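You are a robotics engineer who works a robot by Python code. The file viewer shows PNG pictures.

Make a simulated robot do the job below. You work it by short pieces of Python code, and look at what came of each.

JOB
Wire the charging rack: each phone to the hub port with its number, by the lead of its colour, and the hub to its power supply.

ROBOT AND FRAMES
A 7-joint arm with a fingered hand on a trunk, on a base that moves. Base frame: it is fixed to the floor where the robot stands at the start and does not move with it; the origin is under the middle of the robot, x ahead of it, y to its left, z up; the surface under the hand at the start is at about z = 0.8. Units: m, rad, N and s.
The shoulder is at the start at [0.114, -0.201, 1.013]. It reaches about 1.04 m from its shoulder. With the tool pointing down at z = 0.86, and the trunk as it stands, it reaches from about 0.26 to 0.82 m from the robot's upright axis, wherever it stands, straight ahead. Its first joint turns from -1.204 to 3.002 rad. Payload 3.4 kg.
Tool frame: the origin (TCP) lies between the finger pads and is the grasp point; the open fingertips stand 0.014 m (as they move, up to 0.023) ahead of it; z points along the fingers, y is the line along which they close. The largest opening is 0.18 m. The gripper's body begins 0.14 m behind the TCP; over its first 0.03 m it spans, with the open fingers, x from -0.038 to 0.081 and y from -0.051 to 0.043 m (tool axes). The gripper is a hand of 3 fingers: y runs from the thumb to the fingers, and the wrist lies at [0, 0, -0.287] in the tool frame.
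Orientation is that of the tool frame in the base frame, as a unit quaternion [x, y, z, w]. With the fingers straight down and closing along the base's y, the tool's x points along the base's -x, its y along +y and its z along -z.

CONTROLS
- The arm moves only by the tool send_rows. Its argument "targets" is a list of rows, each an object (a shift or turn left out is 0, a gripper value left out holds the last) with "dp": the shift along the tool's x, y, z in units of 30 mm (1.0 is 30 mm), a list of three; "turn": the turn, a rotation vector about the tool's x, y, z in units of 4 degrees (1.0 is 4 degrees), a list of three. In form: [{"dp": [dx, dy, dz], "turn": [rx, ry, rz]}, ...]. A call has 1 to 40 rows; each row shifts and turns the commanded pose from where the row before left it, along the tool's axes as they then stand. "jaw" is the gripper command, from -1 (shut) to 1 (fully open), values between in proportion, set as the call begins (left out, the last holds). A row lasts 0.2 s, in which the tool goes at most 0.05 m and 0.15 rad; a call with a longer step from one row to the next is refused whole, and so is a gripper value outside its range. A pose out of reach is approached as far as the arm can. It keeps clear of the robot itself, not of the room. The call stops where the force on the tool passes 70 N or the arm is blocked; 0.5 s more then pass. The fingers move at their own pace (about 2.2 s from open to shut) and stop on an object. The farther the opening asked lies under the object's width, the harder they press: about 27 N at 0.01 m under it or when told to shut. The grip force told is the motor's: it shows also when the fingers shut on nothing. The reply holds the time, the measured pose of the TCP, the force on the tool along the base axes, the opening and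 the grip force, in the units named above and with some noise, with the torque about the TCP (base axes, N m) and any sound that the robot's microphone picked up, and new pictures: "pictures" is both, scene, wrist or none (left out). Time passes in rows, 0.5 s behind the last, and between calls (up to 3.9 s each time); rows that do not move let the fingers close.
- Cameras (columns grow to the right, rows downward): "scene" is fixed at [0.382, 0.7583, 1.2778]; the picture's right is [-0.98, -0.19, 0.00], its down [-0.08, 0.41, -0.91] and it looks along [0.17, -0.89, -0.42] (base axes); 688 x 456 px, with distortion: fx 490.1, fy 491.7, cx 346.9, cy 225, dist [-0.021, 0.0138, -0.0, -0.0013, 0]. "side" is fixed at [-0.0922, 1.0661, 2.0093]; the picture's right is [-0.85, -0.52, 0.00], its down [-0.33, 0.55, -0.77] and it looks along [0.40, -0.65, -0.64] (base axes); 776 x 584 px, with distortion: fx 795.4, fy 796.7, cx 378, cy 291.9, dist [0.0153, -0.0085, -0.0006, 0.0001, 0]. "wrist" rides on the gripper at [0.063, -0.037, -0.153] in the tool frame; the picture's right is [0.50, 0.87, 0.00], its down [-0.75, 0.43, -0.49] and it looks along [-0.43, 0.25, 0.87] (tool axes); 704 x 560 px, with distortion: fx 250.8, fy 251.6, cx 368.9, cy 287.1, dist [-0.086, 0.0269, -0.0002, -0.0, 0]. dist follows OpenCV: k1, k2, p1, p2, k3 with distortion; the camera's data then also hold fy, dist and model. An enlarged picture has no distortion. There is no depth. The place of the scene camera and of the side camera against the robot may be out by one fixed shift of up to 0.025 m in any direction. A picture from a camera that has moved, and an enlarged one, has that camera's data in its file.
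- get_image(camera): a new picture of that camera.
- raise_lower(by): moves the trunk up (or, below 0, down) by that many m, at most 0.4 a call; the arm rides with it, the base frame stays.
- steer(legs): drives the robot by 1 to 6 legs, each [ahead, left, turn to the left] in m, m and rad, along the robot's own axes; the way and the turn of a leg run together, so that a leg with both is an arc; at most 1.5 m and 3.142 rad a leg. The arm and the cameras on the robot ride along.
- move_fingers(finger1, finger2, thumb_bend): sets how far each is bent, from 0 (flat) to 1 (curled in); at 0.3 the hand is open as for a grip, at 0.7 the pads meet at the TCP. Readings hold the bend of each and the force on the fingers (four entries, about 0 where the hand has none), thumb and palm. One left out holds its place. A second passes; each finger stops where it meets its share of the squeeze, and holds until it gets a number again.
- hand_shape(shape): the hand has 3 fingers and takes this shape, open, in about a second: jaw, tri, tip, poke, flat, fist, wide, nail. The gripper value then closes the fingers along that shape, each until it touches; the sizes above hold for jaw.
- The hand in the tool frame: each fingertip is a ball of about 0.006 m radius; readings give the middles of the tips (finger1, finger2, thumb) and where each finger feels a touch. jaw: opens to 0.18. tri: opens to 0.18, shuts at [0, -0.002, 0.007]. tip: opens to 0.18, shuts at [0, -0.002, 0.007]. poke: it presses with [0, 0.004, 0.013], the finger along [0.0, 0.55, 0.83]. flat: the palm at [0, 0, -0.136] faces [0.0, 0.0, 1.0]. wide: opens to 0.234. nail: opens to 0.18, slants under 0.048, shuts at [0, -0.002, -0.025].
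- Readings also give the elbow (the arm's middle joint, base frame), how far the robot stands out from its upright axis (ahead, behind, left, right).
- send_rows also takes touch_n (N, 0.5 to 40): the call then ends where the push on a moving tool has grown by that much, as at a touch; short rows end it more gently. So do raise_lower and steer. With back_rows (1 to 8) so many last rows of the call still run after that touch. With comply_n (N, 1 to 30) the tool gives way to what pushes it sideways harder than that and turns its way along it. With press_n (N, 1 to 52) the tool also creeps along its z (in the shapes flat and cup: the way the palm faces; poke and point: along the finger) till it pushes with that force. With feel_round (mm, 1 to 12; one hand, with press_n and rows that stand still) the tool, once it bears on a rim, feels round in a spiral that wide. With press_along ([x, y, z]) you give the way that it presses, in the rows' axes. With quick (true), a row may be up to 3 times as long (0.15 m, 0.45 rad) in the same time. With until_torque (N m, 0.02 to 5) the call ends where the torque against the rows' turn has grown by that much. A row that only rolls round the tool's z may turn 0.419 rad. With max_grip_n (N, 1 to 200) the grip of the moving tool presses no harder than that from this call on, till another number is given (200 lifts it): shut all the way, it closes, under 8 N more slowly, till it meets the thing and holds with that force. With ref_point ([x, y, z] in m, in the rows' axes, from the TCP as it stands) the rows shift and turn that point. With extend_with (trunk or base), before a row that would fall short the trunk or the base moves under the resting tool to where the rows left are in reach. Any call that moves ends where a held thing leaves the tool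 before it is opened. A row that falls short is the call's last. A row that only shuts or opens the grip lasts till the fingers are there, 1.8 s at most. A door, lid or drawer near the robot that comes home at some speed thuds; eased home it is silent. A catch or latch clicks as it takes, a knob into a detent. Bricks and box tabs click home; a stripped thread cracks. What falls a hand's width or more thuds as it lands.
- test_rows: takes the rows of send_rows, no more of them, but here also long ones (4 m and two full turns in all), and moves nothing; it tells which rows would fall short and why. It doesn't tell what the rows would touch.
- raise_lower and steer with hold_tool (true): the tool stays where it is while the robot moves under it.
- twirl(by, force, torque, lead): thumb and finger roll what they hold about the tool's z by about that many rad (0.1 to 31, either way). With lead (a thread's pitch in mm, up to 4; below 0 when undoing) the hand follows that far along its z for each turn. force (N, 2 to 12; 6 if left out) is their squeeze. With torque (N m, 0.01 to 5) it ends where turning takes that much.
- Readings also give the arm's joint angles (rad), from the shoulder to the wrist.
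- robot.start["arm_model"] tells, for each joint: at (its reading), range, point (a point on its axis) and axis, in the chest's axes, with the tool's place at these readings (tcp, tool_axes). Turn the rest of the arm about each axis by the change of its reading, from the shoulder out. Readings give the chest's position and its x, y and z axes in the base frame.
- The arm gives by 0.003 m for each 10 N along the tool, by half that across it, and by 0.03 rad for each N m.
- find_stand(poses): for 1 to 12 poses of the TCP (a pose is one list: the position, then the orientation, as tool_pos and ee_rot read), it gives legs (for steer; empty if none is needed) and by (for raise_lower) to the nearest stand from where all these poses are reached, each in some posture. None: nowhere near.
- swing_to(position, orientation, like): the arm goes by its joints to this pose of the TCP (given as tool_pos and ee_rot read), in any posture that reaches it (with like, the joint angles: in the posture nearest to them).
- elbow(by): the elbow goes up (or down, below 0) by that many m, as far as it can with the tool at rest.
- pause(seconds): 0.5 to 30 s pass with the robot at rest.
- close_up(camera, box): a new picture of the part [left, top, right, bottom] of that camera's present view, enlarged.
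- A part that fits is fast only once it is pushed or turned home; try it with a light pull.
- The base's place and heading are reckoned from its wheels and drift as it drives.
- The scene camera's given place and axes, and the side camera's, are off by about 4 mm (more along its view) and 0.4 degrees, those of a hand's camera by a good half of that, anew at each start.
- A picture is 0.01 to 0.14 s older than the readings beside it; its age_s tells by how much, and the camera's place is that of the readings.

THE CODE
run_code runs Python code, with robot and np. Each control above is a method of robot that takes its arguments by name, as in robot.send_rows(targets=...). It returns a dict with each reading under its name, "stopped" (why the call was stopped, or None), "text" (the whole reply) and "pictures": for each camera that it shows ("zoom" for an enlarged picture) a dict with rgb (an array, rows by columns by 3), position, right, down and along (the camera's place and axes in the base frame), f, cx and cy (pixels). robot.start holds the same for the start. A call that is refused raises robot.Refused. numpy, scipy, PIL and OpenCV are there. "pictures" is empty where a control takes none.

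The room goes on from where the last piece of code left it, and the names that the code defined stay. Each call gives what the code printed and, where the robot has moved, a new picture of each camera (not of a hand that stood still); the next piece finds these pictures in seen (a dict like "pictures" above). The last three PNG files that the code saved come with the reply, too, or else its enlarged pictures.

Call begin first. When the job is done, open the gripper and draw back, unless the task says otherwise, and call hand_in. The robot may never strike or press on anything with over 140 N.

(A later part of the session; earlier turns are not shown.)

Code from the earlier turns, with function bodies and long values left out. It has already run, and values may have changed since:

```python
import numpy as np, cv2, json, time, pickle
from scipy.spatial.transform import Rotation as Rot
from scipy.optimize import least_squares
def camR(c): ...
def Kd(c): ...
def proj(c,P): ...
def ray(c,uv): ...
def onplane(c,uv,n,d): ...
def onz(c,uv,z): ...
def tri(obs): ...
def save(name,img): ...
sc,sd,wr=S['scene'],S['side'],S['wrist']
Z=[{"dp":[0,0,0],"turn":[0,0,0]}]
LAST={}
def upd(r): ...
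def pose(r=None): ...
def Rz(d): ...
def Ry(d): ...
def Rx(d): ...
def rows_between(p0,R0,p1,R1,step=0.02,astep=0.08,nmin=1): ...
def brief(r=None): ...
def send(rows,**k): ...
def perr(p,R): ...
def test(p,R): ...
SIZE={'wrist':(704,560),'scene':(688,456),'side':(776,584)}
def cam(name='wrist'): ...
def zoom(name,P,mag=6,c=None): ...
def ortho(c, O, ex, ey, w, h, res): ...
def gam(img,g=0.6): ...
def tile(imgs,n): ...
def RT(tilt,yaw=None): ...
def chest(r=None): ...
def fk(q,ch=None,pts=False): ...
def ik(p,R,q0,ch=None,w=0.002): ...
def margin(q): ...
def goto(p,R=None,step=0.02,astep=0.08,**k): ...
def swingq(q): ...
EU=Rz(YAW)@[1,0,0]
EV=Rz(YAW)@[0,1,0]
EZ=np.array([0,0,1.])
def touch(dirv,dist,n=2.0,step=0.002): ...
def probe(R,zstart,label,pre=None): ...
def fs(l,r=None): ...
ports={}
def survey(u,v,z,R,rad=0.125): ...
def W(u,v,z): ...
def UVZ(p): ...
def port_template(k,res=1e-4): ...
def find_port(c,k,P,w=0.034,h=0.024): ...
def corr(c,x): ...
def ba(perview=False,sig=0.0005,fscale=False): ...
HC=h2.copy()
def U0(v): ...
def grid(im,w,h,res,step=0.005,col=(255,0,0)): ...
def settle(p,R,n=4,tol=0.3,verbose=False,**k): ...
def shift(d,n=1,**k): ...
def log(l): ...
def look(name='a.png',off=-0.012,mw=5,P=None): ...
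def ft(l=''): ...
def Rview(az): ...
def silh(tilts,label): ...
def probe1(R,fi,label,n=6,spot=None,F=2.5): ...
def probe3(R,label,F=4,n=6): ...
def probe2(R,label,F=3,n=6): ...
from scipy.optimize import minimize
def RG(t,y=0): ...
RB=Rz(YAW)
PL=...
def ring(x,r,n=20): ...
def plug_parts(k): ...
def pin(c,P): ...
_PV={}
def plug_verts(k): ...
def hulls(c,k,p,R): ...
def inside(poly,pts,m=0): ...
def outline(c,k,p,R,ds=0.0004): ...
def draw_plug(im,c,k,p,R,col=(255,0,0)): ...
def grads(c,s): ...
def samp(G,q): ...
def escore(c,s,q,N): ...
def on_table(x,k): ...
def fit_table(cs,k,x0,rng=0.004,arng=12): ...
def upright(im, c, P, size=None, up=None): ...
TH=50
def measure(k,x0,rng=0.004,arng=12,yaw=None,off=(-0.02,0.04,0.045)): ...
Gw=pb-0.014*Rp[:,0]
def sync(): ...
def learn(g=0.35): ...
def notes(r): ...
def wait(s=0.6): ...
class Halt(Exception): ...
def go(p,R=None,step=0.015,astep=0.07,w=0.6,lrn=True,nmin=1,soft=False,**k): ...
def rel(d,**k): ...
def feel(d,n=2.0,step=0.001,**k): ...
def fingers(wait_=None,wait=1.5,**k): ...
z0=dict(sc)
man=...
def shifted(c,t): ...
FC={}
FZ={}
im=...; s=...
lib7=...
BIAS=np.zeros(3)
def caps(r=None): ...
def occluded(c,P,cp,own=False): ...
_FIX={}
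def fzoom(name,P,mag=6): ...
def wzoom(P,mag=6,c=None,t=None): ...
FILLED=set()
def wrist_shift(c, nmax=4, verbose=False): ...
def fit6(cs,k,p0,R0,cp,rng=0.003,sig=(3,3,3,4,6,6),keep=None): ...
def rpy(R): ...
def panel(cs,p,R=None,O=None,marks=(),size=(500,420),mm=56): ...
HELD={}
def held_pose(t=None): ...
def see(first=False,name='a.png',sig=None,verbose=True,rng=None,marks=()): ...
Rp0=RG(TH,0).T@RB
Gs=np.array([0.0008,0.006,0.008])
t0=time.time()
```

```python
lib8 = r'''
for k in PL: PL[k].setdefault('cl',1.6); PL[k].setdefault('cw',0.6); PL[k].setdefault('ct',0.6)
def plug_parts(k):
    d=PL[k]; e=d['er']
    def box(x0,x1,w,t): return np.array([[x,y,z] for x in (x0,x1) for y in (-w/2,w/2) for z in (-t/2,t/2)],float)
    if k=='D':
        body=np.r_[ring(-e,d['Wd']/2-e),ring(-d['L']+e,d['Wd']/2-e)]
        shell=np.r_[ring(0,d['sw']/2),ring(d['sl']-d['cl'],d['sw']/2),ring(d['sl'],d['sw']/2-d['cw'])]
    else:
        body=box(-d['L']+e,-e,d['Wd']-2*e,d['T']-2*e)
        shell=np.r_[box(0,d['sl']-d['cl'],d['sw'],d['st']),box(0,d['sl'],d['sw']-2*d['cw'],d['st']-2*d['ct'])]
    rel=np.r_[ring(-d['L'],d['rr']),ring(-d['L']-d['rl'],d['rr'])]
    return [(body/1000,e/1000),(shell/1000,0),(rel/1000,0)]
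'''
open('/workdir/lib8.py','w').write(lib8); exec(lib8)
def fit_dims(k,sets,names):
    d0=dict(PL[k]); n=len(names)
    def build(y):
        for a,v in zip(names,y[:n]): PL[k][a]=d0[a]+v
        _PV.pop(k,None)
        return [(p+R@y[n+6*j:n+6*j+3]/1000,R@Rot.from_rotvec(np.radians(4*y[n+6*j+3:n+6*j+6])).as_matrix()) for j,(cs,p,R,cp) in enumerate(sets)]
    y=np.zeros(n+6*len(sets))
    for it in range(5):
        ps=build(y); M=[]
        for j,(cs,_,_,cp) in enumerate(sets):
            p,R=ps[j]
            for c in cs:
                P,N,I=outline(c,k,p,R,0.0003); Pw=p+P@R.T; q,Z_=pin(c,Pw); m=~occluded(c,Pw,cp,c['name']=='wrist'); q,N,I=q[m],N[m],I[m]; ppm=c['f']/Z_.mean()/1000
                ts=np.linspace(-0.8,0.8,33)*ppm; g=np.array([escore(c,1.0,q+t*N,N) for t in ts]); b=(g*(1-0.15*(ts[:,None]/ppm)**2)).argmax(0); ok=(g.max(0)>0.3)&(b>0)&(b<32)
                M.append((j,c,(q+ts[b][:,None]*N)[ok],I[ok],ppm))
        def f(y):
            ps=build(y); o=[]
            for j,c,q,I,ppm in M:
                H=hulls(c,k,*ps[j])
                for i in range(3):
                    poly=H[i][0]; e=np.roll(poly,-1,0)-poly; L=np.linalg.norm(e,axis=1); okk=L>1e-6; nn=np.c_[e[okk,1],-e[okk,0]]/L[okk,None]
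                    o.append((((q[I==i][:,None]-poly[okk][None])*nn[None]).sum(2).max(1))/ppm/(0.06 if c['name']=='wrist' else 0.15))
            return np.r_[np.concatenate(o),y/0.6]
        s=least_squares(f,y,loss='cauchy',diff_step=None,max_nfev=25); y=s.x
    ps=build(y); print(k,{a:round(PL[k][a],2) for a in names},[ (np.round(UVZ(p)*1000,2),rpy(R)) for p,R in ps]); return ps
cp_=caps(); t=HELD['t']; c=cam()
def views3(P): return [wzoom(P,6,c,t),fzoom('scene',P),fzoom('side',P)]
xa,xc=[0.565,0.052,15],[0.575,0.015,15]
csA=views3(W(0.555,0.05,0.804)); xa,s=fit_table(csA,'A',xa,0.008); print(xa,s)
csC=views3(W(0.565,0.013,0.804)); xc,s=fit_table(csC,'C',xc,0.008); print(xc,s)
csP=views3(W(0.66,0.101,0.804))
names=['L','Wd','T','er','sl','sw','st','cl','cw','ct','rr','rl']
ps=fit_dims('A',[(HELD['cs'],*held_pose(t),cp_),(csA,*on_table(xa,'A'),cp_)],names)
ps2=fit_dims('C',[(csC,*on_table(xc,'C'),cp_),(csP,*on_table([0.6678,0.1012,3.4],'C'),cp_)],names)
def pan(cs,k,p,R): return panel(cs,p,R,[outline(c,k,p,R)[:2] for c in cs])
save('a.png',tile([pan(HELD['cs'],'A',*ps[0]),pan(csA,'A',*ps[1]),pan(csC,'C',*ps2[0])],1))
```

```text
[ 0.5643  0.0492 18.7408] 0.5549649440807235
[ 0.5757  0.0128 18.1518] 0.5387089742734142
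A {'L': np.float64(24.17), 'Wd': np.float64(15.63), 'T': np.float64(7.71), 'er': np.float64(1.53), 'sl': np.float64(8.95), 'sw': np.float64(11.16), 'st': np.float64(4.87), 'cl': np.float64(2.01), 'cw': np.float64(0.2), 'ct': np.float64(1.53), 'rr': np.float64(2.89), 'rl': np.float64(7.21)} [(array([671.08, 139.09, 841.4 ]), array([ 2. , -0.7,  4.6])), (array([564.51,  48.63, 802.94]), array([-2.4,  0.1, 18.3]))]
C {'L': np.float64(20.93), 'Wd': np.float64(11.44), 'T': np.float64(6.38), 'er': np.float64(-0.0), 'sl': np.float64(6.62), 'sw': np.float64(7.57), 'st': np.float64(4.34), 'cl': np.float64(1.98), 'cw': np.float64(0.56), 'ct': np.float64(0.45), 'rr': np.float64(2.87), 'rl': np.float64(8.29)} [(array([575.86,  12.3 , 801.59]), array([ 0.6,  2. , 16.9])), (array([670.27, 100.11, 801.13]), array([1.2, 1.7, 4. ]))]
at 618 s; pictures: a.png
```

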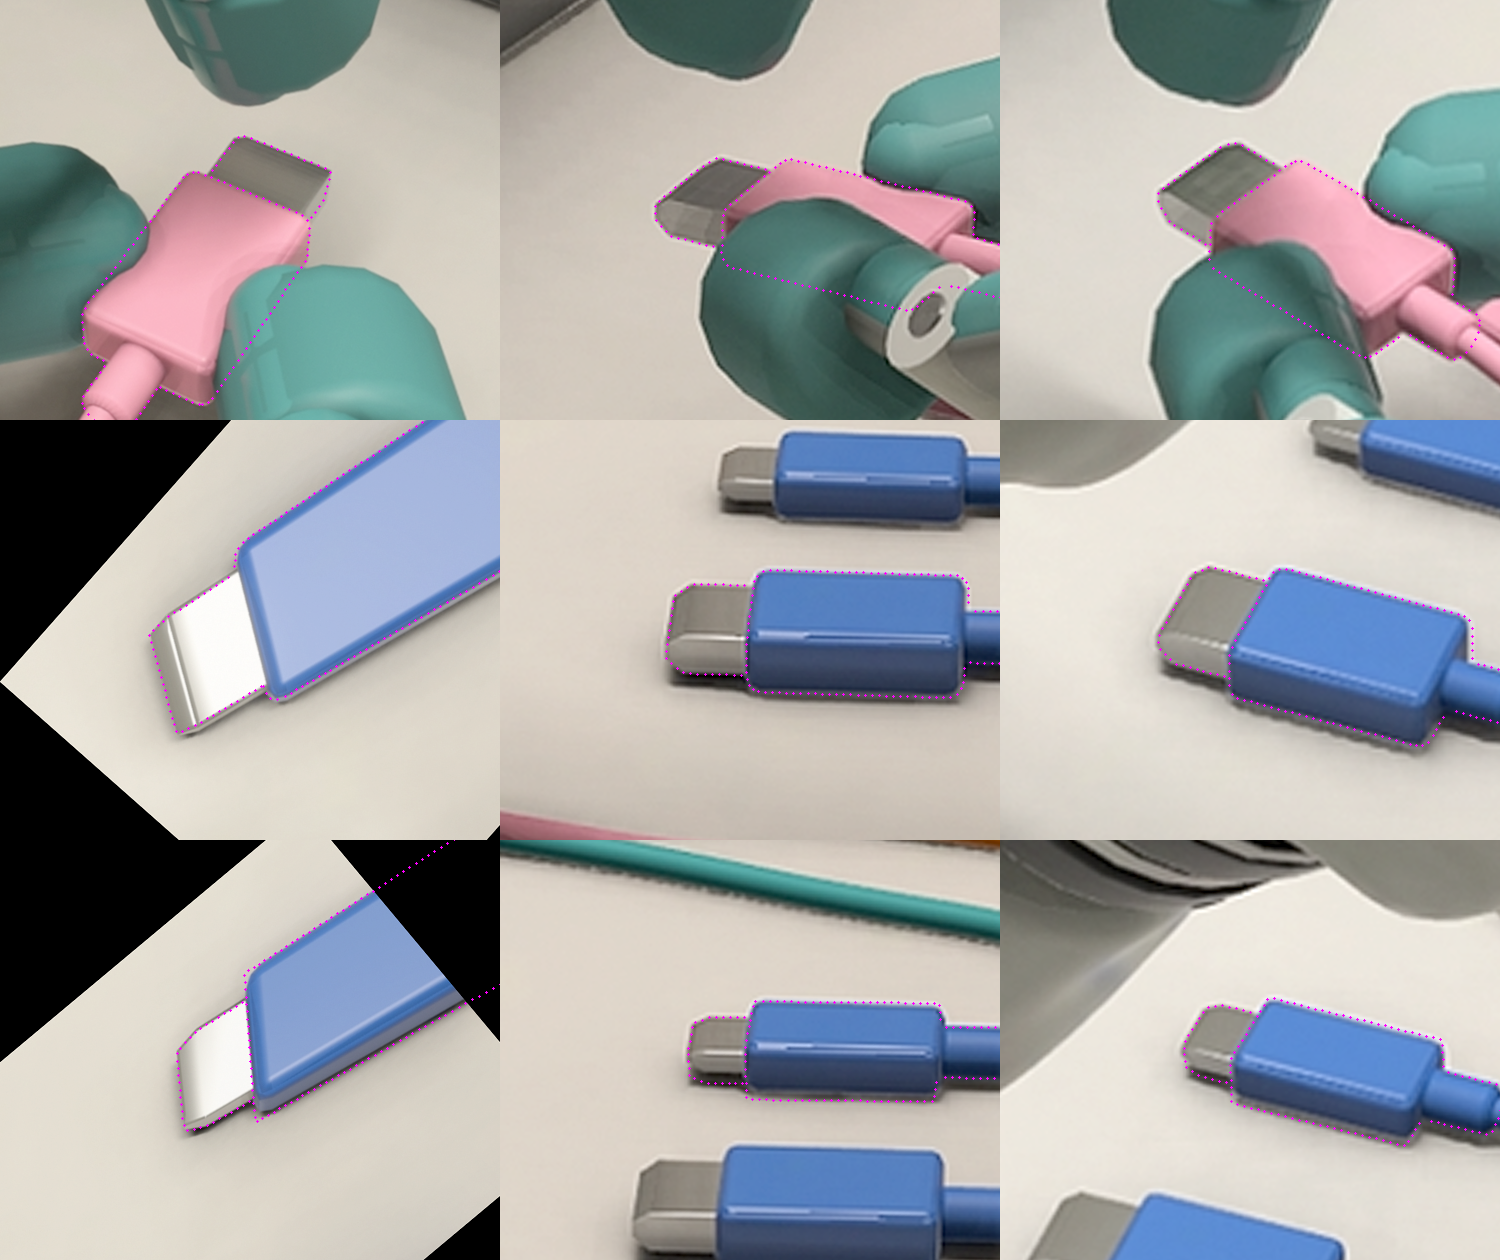

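```python
lib9 = r'''
PL['A'].update(L=24,Wd=15.8,T=7.7,er=1.3,sl=9,sw=11.8,st=4.5,cl=2.0,cw=0.8,ct=0.9,rr=2.8,rl=7.8)
PL['C'].update(L=21.8,Wd=11.8,T=6.2,er=1.2,sl=6.7,sw=8.2,st=2.7,cl=1.8,cw=0.6,ct=0.5,rr=2.8,rl=7.8)
_PV.clear()
TH=50
GRIP={'A':dict(pre=0.643,mid=0.66,sq=(0.675,0.69),r=0.0148,back=0.014),
      'C':dict(pre=0.652,mid=0.669,sq=(0.684,0.70),r=0.0125,back=0.0125),
      'D':dict(pre=0.658,mid=0.676,sq=(0.69,0.705),r=0.011,back=0.012)}
def Gtool(k): return np.array([0,GRIP[k]['r']/2,0.007])
def st(l=''):
    r=LAST; print(l,'p',np.round(UVZ(pose()[0]+BIAS)*1000,1),'F',np.round(UVZ(r.get('mean force',r['force'])),1),'b',r['bend'],'ff',[r['finger forces'][i] for i in (0,1,4)],'touch',[None if t is None else np.round(np.array(t)*1000,1).tolist() for t in (r.get('touch') or [])])
def putdown(k=None):
    k=k or HELD['k']
    p,R=held_pose(); dz=p[2]-0.804
    if dz>0.012: rel([0,0,-(dz-0.010)],step=0.006)
    feel([0,0,-0.022],1.5); st('down')
    fingers(finger1=GRIP[k]['pre']-0.004,finger2=GRIP[k]['pre']-0.004,wait=0.8)
    rel([0,0,0.012],step=0.003,w=0); rel([0,0,0.04],step=0.01); st('clear'); HELD.clear()
def measure(k,x0,rng=0.004,arng=12,yaw=None,off=(-0.02,0.04,0.05),th=None):
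    yaw=x0[2] if yaw is None else yaw
    R=RG(TH if th is None else th,yaw); pb,Rp=on_table(x0,k)
    go(pb-BIAS+RB@Rz(yaw)@np.array(off)-R@Gtool(k),R,w=0.8)
    z=wzoom(pb-0.011*Rp[:,0],6)
    x,s=fit_table([z],k,x0,rng,arng); p,Rp=on_table(x,k)
    print('fit',k,np.round(x*[1000,1000,1],1),round(s,2))
    return x,s,panel([z],p-0.01*Rp[:,0],Rp,[(outline(z,k,p,Rp)[0]+[0.01,0,0],)],size=(420,360),mm=70)
def topview(name='t.png',cams=('side','scene')):
    ims=[]
    for n in cams:
        c=corr(cam(n),FC[n]); im=ortho(c,W(0.57,0.0,0.803),-EV,EU,0.9,0.44,0.0006)
        ims.append(im)
    return ims
def tablemap(cs,res=0.0006,u0=0.57,v0=0.0,w=0.9,h=0.44):
    out=None
    for c in cs:
        im=ortho(c,W(u0,v0,0.803),-EV,EU,w,h,res)
        out=im if out is None else np.where((im.sum(2)>0)[...,None]&(out.sum(2)==0)[...,None],im,out)
    out=out.copy()
    for v in np.arange(-0.45,0.451,0.05):
        x=int((v0-v)/res+out.shape[1]/2); cv2.line(out,(x,0),(x,10),(255,0,0),1); cv2.line(out,(x,out.shape[0]-10),(x,out.shape[0]),(255,0,0),1); cv2.putText(out,f'{v*1000:.0f}',(x+2,out.shape[0]-12),0,0.4,(255,0,0),1)
    for u in np.arange(0.35,0.8,0.05):
        y=int((u0-u)/res+out.shape[0]/2); cv2.line(out,(0,y),(10,y),(255,0,0),1); cv2.putText(out,f'{u*1000:.0f}',(12,y+4),0,0.4,(255,0,0),1)
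        for v in np.arange(-0.45,0.451,0.05): cv2.circle(out,(int((v0-v)/res+out.shape[1]/2),y),1,(255,0,0),-1)
    return out
def sidemap(name='t.png'):
    cs=[fzoom('side',W(0.57,v,0.8),2.6) for v in (0.2,-0.2,0.0)]+[corr(cam('side'),FC['side'])]
    save(name,tablemap(cs))
'''
open('/workdir/lib9.py','w').write(lib9); exec(lib9)
putdown()
go(W(0.66,0.1,0.93)); 
go(W(0.62,-0.12,0.96),RG(40)); print(LAST['joint angles'],LAST['elbow'])
x,s,im=measure('C',[0.602,-0.205,0],rng=0.008); print(LAST['joint angles'],LAST['elbow'])
save('a.png',im)
```

```text
down p [652.7 138.2 815.2] F [0.  0.3 0.6] b [0.67, 0.68, 0.64] ff [9.7, 9.5, 0.0] touch [[9.1, 4.7, 8.1], [-7.0, 5.2, 8.2], None]
!! stopped in row 5: the held thing left the tool; the commanded pose is now the measured one
STOPPED: stopped in row 5: the held thing left the tool; the commanded pose is now the measured one
Traceback (most recent call last):
  File "code55", line 51, in <module>
    putdown()
    ~~~~~~~^^
Halt: stopped in row 5: the held thing left the tool; the commanded pose is now the measured one
at 629 s; pictures: scene, wrist, side
```

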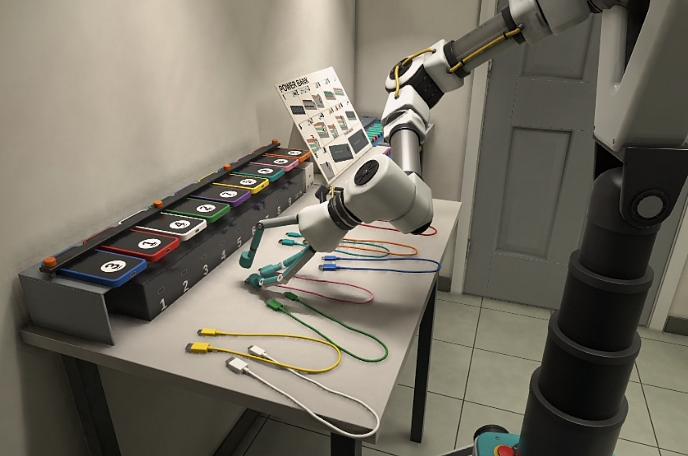

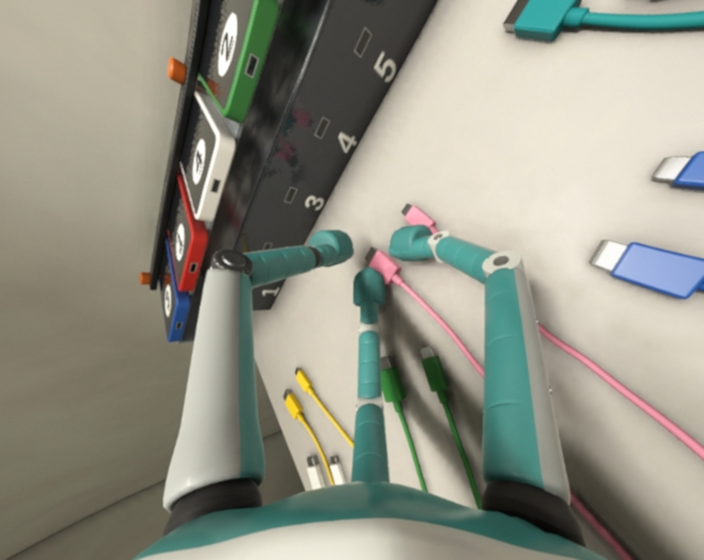

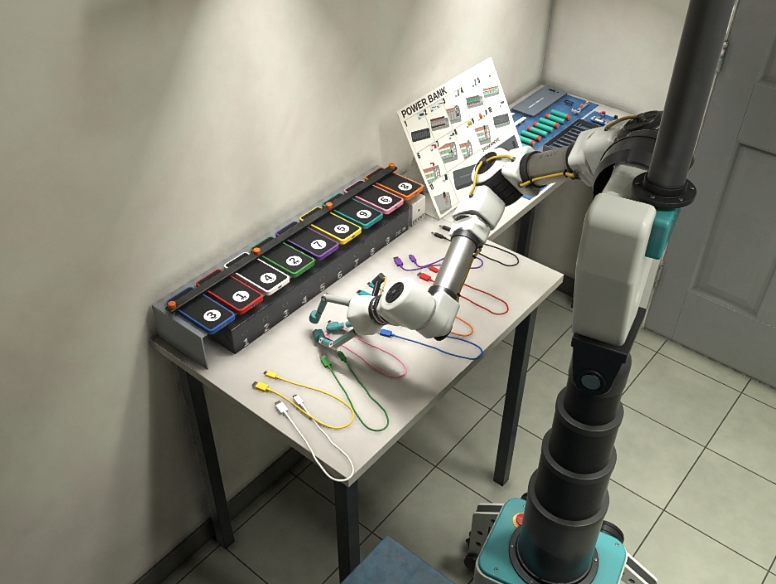

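```python
ft('now')
fingers(finger1=0.64,finger2=0.64,wait=0.8); ft('reopen')
rel([0,0,0.04],step=0.006,soft=True); ft('up'); HELD.clear()
go(W(0.66,0.1,0.93)); 
go(W(0.62,-0.12,0.96),RG(40)); print(LAST['joint angles'],LAST['elbow'])
x,s,im=measure('C',[0.602,-0.205,0],rng=0.008); print(LAST['joint angles'],LAST['elbow'])
save('a.png',im)
```

```text
now p [653.4 137.5 825.1] F [ 0.2 -0.1 -0.2] b [0.63, 0.7, 0.64] ff [0.1, 0.1, 0.1, 0.0, 0.0, 0.0] gf 0.0 
    tips [[0.0192, 0.0113, 0.0077], [-0.0068, 0.0031, 0.0051], [0.0, -0.0197, 0.0073]] touch None
reopen p [653.3 137.6 825.1] F [-0.2 -0.   0. ] b [0.64, 0.64, 0.64] ff [0.1, 0.0, 0.2, 0.0, 0.0, 0.0] gf 0.1 
    tips [[0.0179, 0.0096, 0.007], [-0.0174, 0.0097, 0.0069], [0.0, -0.0197, 0.0073]] touch None
up p [654.  136.7 865.2] F [ 0.2 -0.2 -0.2] b [0.64, 0.64, 0.64] ff [0.0, 0.0, 0.0, 0.1, 0.0, 0.1] gf 0.1 
    tips [[0.0179, 0.0096, 0.007], [-0.0174, 0.0097, 0.0069], [0.0, -0.0197, 0.0073]] touch None
[1.157, 1.187, -1.808, 2.473, 0.251, -1.401, -1.401] [0.29, -0.519, 1.2431]
fit C [ 609.4 -204.4    0.5] 0.31
[0.843, 1.225, -1.953, 2.29, -0.375, -1.286, -1.127] [0.2429, -0.5234, 1.2086]
at 643 s; pictures: scene, wrist, side, a.png
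```

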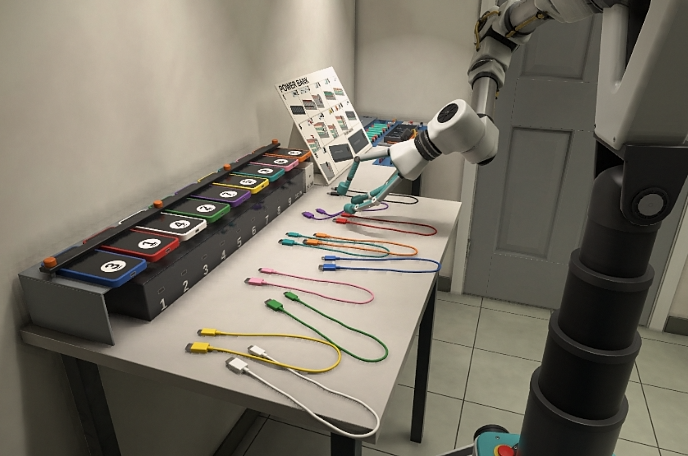

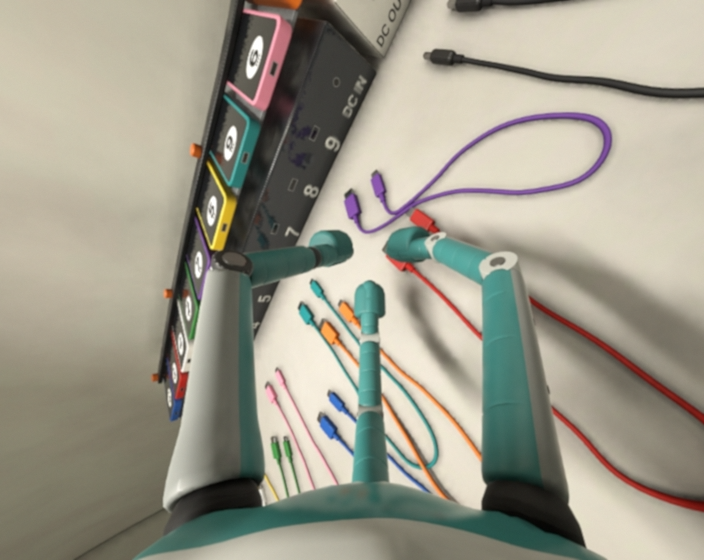

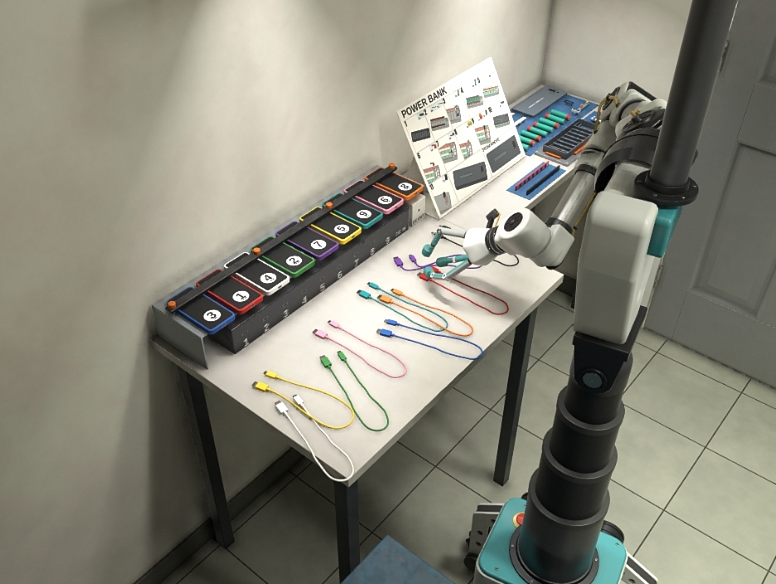

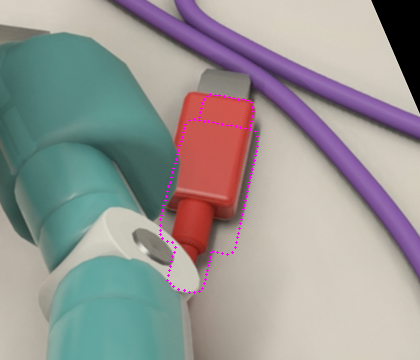

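```python
lib10 = r'''
def fit_table(cs,k,x0,rng=0.004,arng=12,cp=None):
    x0=np.array(x0,float); best=[]; cp=caps() if cp is None else cp
    def prep(c,p,R,ds):
        P,N,I=outline(c,k,p,R,ds); m=~occluded(c,p+P@R.T,cp,c.get('name')=='wrist'); return P[m],N[m]
    for a in np.arange(-arng,arng+0.1,3):
        x=x0+[0,0,a]; p,R=on_table(x,k); g=np.arange(-rng,rng+1e-6,0.0006); D=np.array([[i,j] for i in g for j in g]); tot=np.zeros(len(D))
        for c in cs:
            P,N,I=outline(c,k,p,R,0.001); Pw=p+P@R.T
            Q=(Pw[None]+(D[:,:1]*EU+D[:,1:]*EV)[:,None]).reshape(-1,3)
            tot+=escore(c,3 if c.get('name')=='wrist' else 1.5,pin(c,Q)[0],np.tile(N,(len(D),1))).reshape(len(D),-1).mean(1)
        i=tot.argmax(); best.append((tot[i],x+[*D[i],0]))
    x=max(best,key=lambda b:b[0])[1]
    for s in (2,1.2):
        p,R=on_table(x,k); O=[prep(c,p,R,0.0004) for c in cs]
        def f(y):
            p,R=on_table(x+y*[1e-3,1e-3,3],k)
            return -np.mean([escore(c,s,pin(c,p+P@R.T)[0],N).mean() for c,(P,N) in zip(cs,O) if len(P)])
        r=minimize(f,np.zeros(3),method='Nelder-Mead',options=dict(initial_simplex=np.r_[np.zeros((1,3)),np.eye(3)*0.4],xatol=0.02,fatol=1e-4))
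        x=x+r.x*[1e-3,1e-3,3]
    return x,-r.fun
def measure(k,x0,rng=0.006,arng=12,yaw=None,off=(-0.02,0.048,0.05),th=None):
    yaw=x0[2] if yaw is None else yaw
    R=RG(TH if th is None else th,yaw); pb,Rp=on_table(x0,k)
    go(pb-BIAS+RB@Rz(yaw)@np.array(off)-R@Gtool(k),R,w=0.8)
    z=wzoom(pb-0.011*Rp[:,0],5)
    x,s=fit_table([z],k,x0,rng,arng); p,Rp=on_table(x,k)
    print('fit',k,np.round(x*[1000,1000,1],1),round(s,2))
    return x,s,panel([z],p-0.01*Rp[:,0],Rp,[(outline(z,k,p,Rp)[0]+[0.01,0,0],)],size=(500,420),mm=80)
def jaw(j,n=3):
    r=send(Z*n,jaw=j); notes(r); return r
def release(k):
    jaw({'A':-0.69,'C':-0.73,'D':-0.76}[k]); wait(0.5)
def putdown(k=None):
    k=k or HELD['k']
    p,R=held_pose(); dz=p[2]-0.804
    if dz>0.012: rel([0,0,-(dz-0.010)],step=0.006)
    feel([0,0,-0.022],1.5); st('down')
    release(k)
    rel([0,0,0.012],step=0.003,w=0,soft=True); rel([0,0,0.04],step=0.01,soft=True); st('clear'); HELD.clear()
def pick(k,x,th=None,lift=0.035,name='a.png',back=None,dyaw=0,extra=None):
    g=GRIP[k]; th=TH if th is None else th
    fingers(finger1=g['pre'],finger2=g['pre'],thumb_bend=0.645,wait=0.5)
    if max(abs(LAST['bend'][0]-g['pre']),abs(LAST['bend'][1]-g['pre']))>0.012: fingers(finger1=g['pre'],finger2=g['pre'],wait=1.0)
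    pb,Rp=on_table(x,k); R=RG(th,x[2]+dyaw)
    Gw=pb-(g['back'] if back is None else back)*Rp[:,0]; Gw[2]=0.807
    pg=Gw-BIAS-R@Gtool(k)
    go(pg+[0,0,0.035],R,step=0.01); go(pg+[0,0,0.014],R,step=0.006)
    for i in range(3):
        e=RB.T@(pose()[0]-pg)
        if np.abs(e[:2]).max()<0.0011: break
        go(pg+[0,0,0.014+0.001*(i%2*2-1)],R)
    feel([0,0,-0.02]); e=UVZ(pose()[0]-pg)*1000; print('  landed',np.round(e,1)); st('  touch')
    if e[2]>5.5:
        save(name,panel([wzoom(Gw),fzoom('scene',Gw),fzoom('side',Gw)],Gw,mm=90)); raise Halt('landed high')
    fingers(finger1=g['mid'],finger2=g['mid'],wait=0.5)
    if LAST['mean force'][2]<1.5: feel([0,0,-0.005],1.5)
    st('  mid')
    for b in g['sq']: fingers(finger1=b,finger2=b,wait=0.5)
    st('  squeezed')
    if min(LAST['finger forces'][:2])<3:
        save(name,panel([wzoom(Gw),fzoom('scene',Gw),fzoom('side',Gw)],Gw,mm=90)); raise Halt('no grip')
    rel([0,0,0.008],step=0.002,w=0,lrn=False); rel([0,0,lift-0.008],step=0.005); st('  lifted')
    Rp0=R.T@RB@Rz(x[2]); T=[]
    for i in range(3):
        t=wait(0.5).get('touch')
        if t and t[0] is not None and t[1] is not None: T.append((np.array(t[0])+np.array(t[1]))/2)
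    if not T: raise Halt('lost')
    HELD.clear(); HELD.update(k=k,R=Rp0,p=np.mean(T,0)+Rp0@[(g['back'] if back is None else back)+0.001,0,-PL[k]['T']/2000+0.0004],G=np.mean(T,0))
    out=see(True,None); print('  grip in plug frame',np.round(HELD['R'].T@(HELD['G']-HELD['p'])*1000,1))
    save(name,HELD['img'] if extra is None else np.hstack([extra,HELD['img']])[:, :2000])
    return out
'''
open('/workdir/lib10.py','w').write(lib10); exec(lib10)
x,s,im=measure('C',[0.615,-0.203,0])
save('a.png',im); sidemap()
```

```text
fit C [ 616.2 -203.2    1.2] 0.64
at 644 s; pictures: scene, wrist, side, a.png, t.png
```

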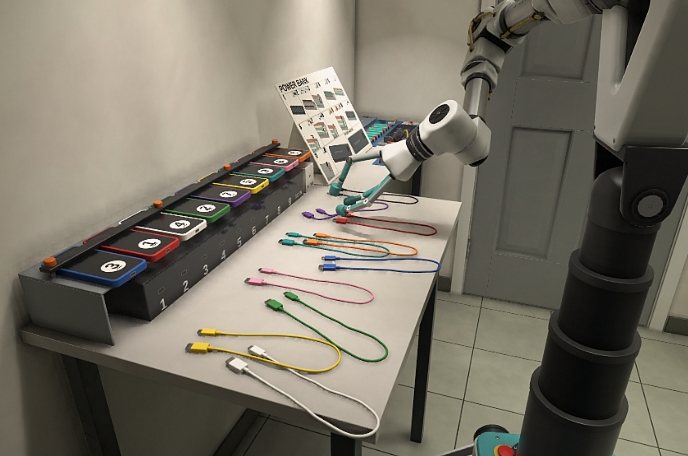

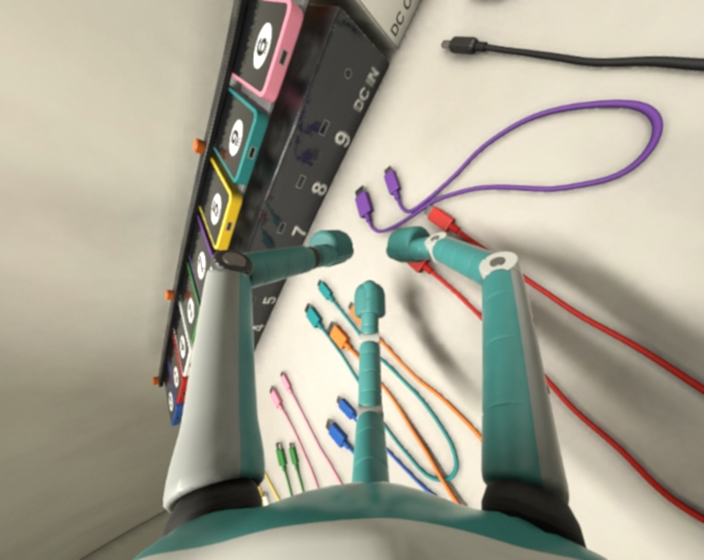

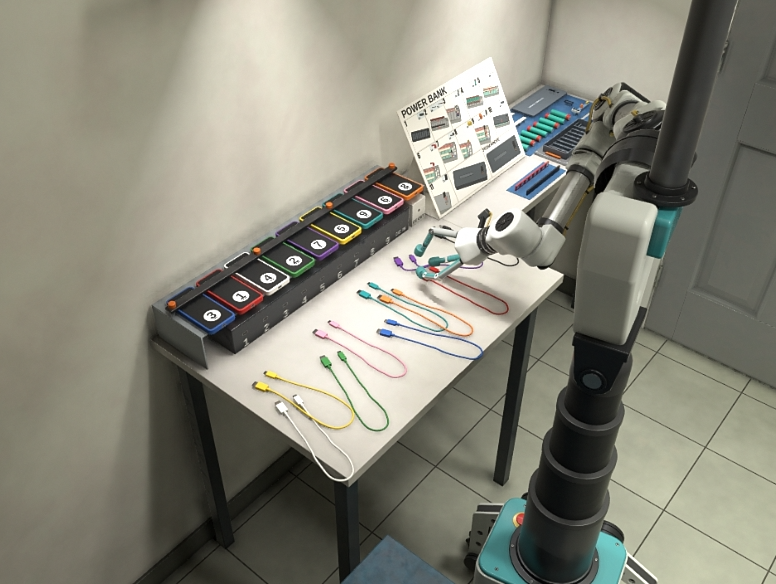

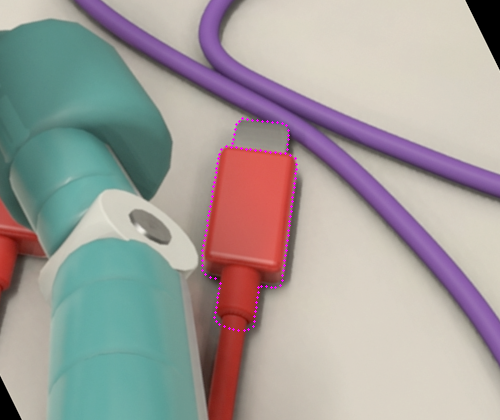

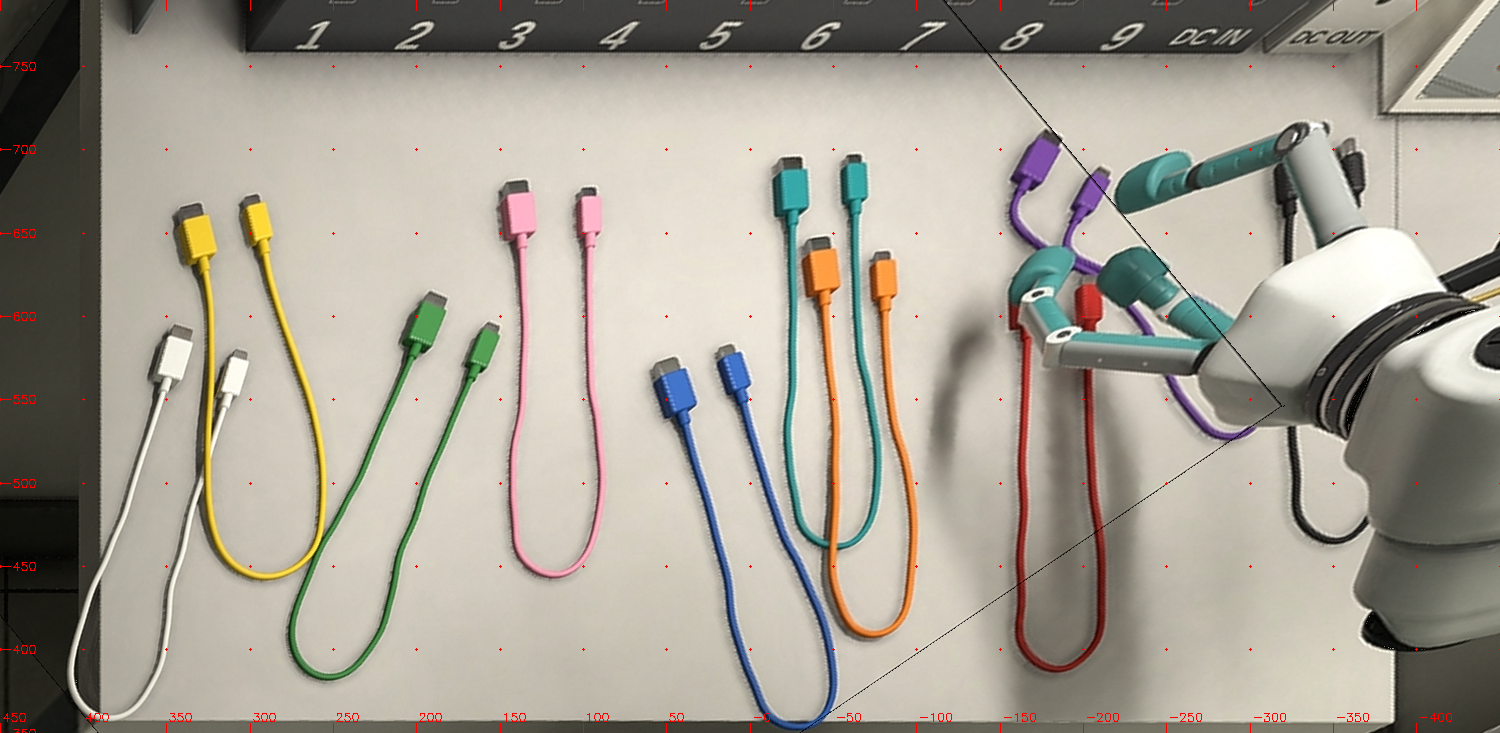

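```python
out=pick('C',x)
```

```text
landed [1.4 0.2 3. ]
  touch p [ 603.8 -203.4  819.3] F [ 0.4 -0.3  3.4] b [0.65, 0.65, 0.64] ff [2.0, 1.3, 0.0] touch [[12.1, 13.3, 13.8], [-13.2, 12.5, 15.4], None]
  mid p [ 602.4 -203.   819.6] F [ 0.7 -0.1  4.5] b [0.66, 0.65, 0.64] ff [2.9, 1.7, 0.0] touch [[10.9, 11.9, 15.3], [-12.3, 11.8, 14.6], None]
  squeezed p [ 602.  -202.8  819.9] F [-0.2  2.3  6.3] b [0.68, 0.69, 0.64] ff [9.0, 10.4, 0.0] touch [[7.8, 6.6, 14.8], [-4.8, 7.3, 14.9], None]
!! stopped in row 4: the held thing left the tool; the commanded pose is now the measured one
STOPPED: stopped in row 4: the held thing left the tool; the commanded pose is now the measured one
Traceback (most recent call last):
  File "code58", line 2, in <module>
    out=pick('C',x)
Halt: stopped in row 4: the held thing left the tool; the commanded pose is now the measured one
at 665 s; pictures: scene, wrist, side
```

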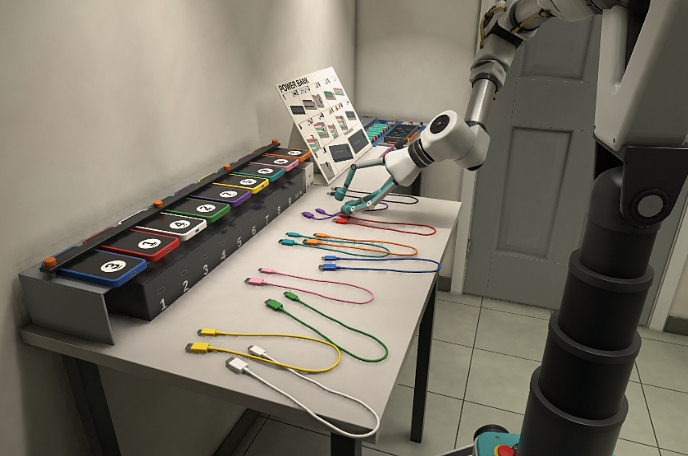

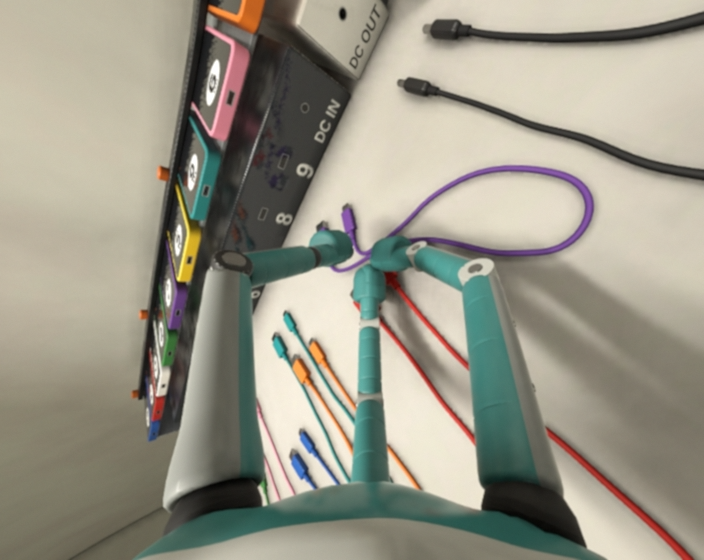

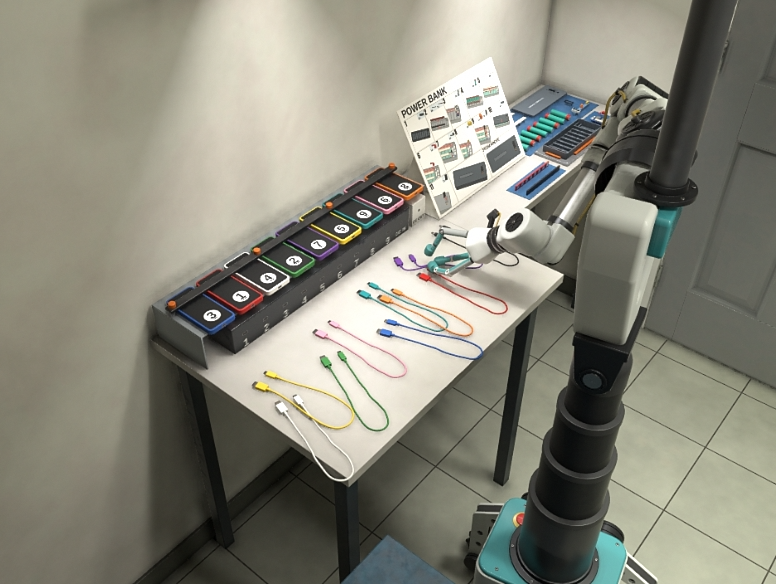

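```python
lib11 = r'''
GRIP={'A':dict(pre=0.654,con=0.664,sq=0.692,r=0.0146,back=0.013,hw=7.9),
      'C':dict(pre=0.665,con=0.675,sq=0.70,r=0.0122,back=0.0115,hw=5.9),
      'D':dict(pre=0.672,con=0.682,sq=0.705,r=0.0107,back=0.011,hw=4.5)}
def snap(P,name='a.png',mm=80):
    save(name,panel([wzoom(P),fzoom('scene',P),fzoom('side',P)],P,mm=mm))
def tipinfo():
    p,R=pose(); T=np.array(LAST['fingertips'])[:2]
    return f"x {np.round(T[:,0]*1000,1)} h {np.round(((p+BIAS+T@R.T)[:,2]-0.7997)*1000,1)}"
def land(k,x,th=None,back=None,dyaw=0,zc=0.807,roll=0,name='a.png'):
    g=GRIP[k]; th=TH if th is None else th
    pb,Rp=on_table(x,k); R=RB@Rz(x[2]+dyaw)@Rx(roll)@RB.T@RG(th,0)
    Gw=pb-(g['back'] if back is None else back)*Rp[:,0]; Gw[2]=zc
    pg=Gw-BIAS-R@Gtool(k)
    if LAST['shape']!='jaw' or abs(LAST['grip_width']-0.027)>0.006: jaw(-0.7)
    go(pg+[0,0,0.035],R,step=0.01)
    fingers(finger1=g['pre'],finger2=g['pre'],wait=0.5)
    go(pg+[0,0,0.011],R,step=0.006)
    for i in range(4):
        e=Rp.T@(pose()[0]-pg)
        if abs(e[0])<0.0013 and abs(e[1])<0.0008: break
        go(pg+[0,0,0.011+0.001*(i%2*2-1)],R)
    feel([0,0,-0.016],2.5); e=Rp.T@(pose()[0]-pg)*1000; print('  landed',np.round(e,1),tipinfo()); st('  touch')
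    HELD.clear(); HELD.update(k=k,x=x,Gw=Gw,back=g['back'] if back is None else back,Rp0=R.T@Rp)
    return e
def close(k,name='a.png',press=3.5):
    g=GRIP[k]
    for b in (g['pre']+0.006,g['con']+0.002,g['con']+0.008):
        for i in range(2):
            if LAST['mean force'][2]<press: rel([0,0,-0.0008],lrn=False,w=0.5)
        fingers(finger1=b,finger2=b,wait=0.5); st(f'  {b:.3f} '+tipinfo())
    if LAST['mean force'][2]<press-1: rel([0,0,-0.0008],lrn=False,w=0.5)
    for b in ((g['con']+0.008+g['sq'])/2,g['sq']): fingers(finger1=b,finger2=b,wait=0.5)
    st('  squeezed '+tipinfo())
    t=LAST.get('touch') or [None,None]
    if min(LAST['finger forces'][:2])<3 or t[0] is None or t[1] is None or max(t[0][2],t[1][2])>0.0125:
        snap(HELD['Gw'],name); raise Halt('bad grip')
def lift(h=0.035,name='a.png',extra=None,d=(0,0,0)):
    k=HELD['k']
    rel([0,0,0.008],step=0.002,w=0,lrn=False); rel(np.array([0,0,h-0.008])+d,step=0.005); st('  lifted'); T=[]
    for i in range(3):
        t=wait(0.5).get('touch')
        if t and t[0] is not None and t[1] is not None: T.append((np.array(t[0])+np.array(t[1]))/2)
    if not T: raise Halt('lost')
    Rp0=HELD['Rp0']; G=np.mean(T,0)
    HELD.update(R=Rp0,p=G+Rp0@[HELD['back']+0.001,0,(-PL[k]['T']/2000+0.0004)*(k!='D')],G=G)
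    out=see(True,None); print('  grip in plug frame',np.round(HELD['R'].T@(HELD['G']-HELD['p'])*1000,1))
    save(name,HELD['img'] if extra is None else np.hstack([extra,HELD['img']])[:, :2000])
    return out
def pick(k,x,name='a.png',extra=None,h=0.035,**kw):
    e=land(k,x,**kw)
    if e[2]>3.6: snap(HELD['Gw'],name); raise Halt('landed high')
    close(k,name)
    return lift(h,name,extra)
'''
open('/workdir/lib11.py','w').write(lib11); exec(lib11)
rel([0,0,0.02],soft=True); jaw(-0.7)
x,s,im=measure('C',[0.617,-0.203,1]); save('b.png',im)
e=land('C',x); snap(HELD['Gw'])
```

```text
fit C [ 619.3 -198.4   -4.9] 0.65
  landed [ 0.4 -1.4  5.5] x [ 13.  -13.8] h [12.6 11.8]
  touch p [ 606.7 -198.7  821.7] F [ 0.3 -1.4  4.1] b [0.66, 0.66, 0.64] ff [0.0, 3.0, 0.0] touch [None, [-25.0, 17.7, -1.5], None]
at 678 s; pictures: scene, wrist, side, b.png, a.png
```

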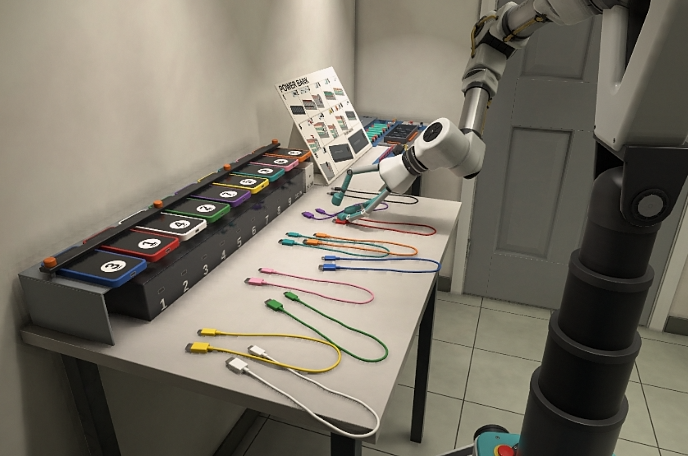

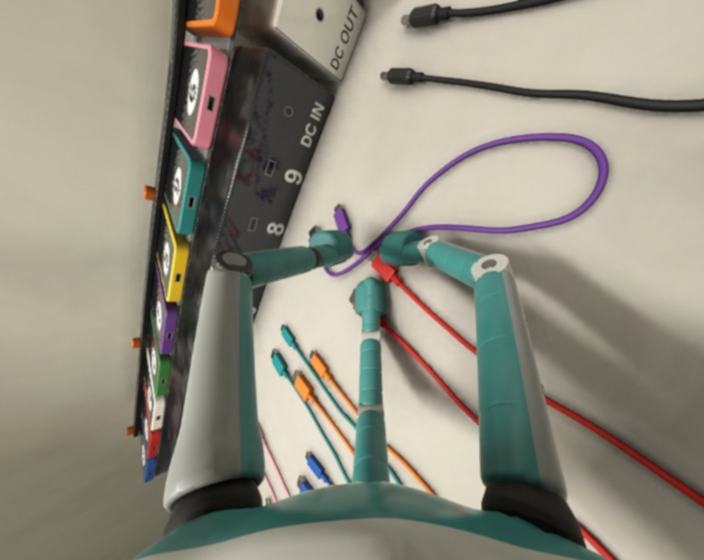

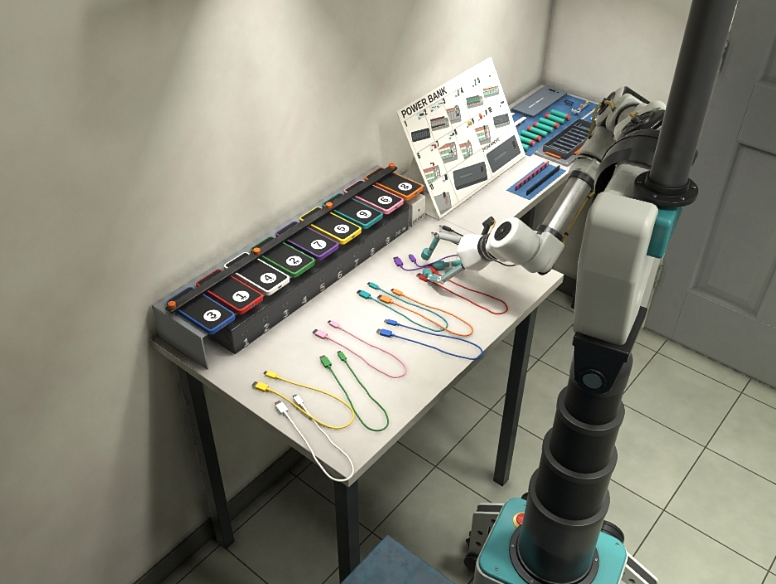

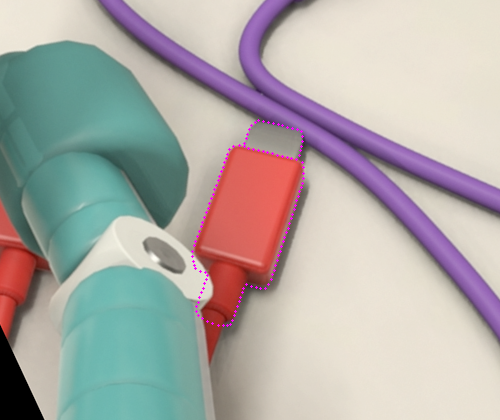

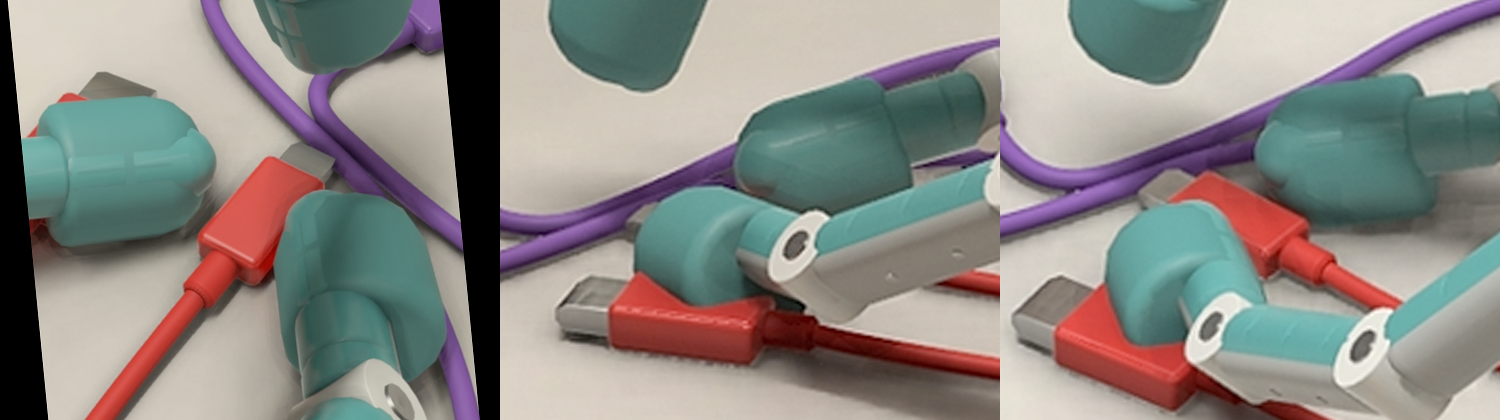

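```python
x0=x.copy()
rel([0,0,0.012])
pb,Rp=on_table(x,'C'); R=RG(TH,x[2]); pg=HELD['Gw']-R@Gtool('C')
fingers(finger1=0.655,finger2=0.655,wait=0.8)
go(pg-0.018*Rp[:,0]+[0,0,0.016],R,step=0.006)
feel([0,0,-0.02],1.5); print(Rp.T@(pose()[0]-pg)*1000,tipinfo()); st('behind')
rel([0,0,0.0012],lrn=False); st('up')
rel(0.019*Rp[:,0],step=0.002,lrn=False,touch_n=4); print(Rp.T@(pose()[0]-pg)*1000,tipinfo()); st('fwd')
snap(HELD['Gw'])
```

```text
[-17.3624   0.8774   2.8276] x [ 15.1 -14.5] h [6.8 6.9]
behind p [ 589.2 -195.   819. ] F [0.8 0.  4.4] b [0.65, 0.65, 0.64] ff [2.3, 2.0, 0.1] touch [[13.1, 13.7, 14.0], [-13.2, 14.2, 15.0], None]
up p [ 589.3 -194.9  819.2] F [ 0.8 -0.   4.1] b [0.65, 0.65, 0.64] ff [2.1, 1.8, 0.0] touch [[13.8, 13.9, 14.2], [-13.1, 12.7, 15.6], None]
!! stopped in row 5: the held thing left the tool; the commanded pose is now the measured one
STOPPED: stopped in row 5: the held thing left the tool; the commanded pose is now the measured one
Traceback (most recent call last):
  File "code60", line 9, in <module>
    rel(0.019*Rp[:,0],step=0.002,lrn=False,touch_n=4); print(Rp.T@(pose()[0]-pg)*1000,tipinfo()); st('fwd')
    ~~~^^^^^^^^^^^^^^^^^^^^^^^^^^^^^^^^^^^^^^^^^^^^^^
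Halt: stopped in row 5: the held thing left the tool; the commanded pose is now the measured one
at 690 s; pictures: scene, wrist, side
```

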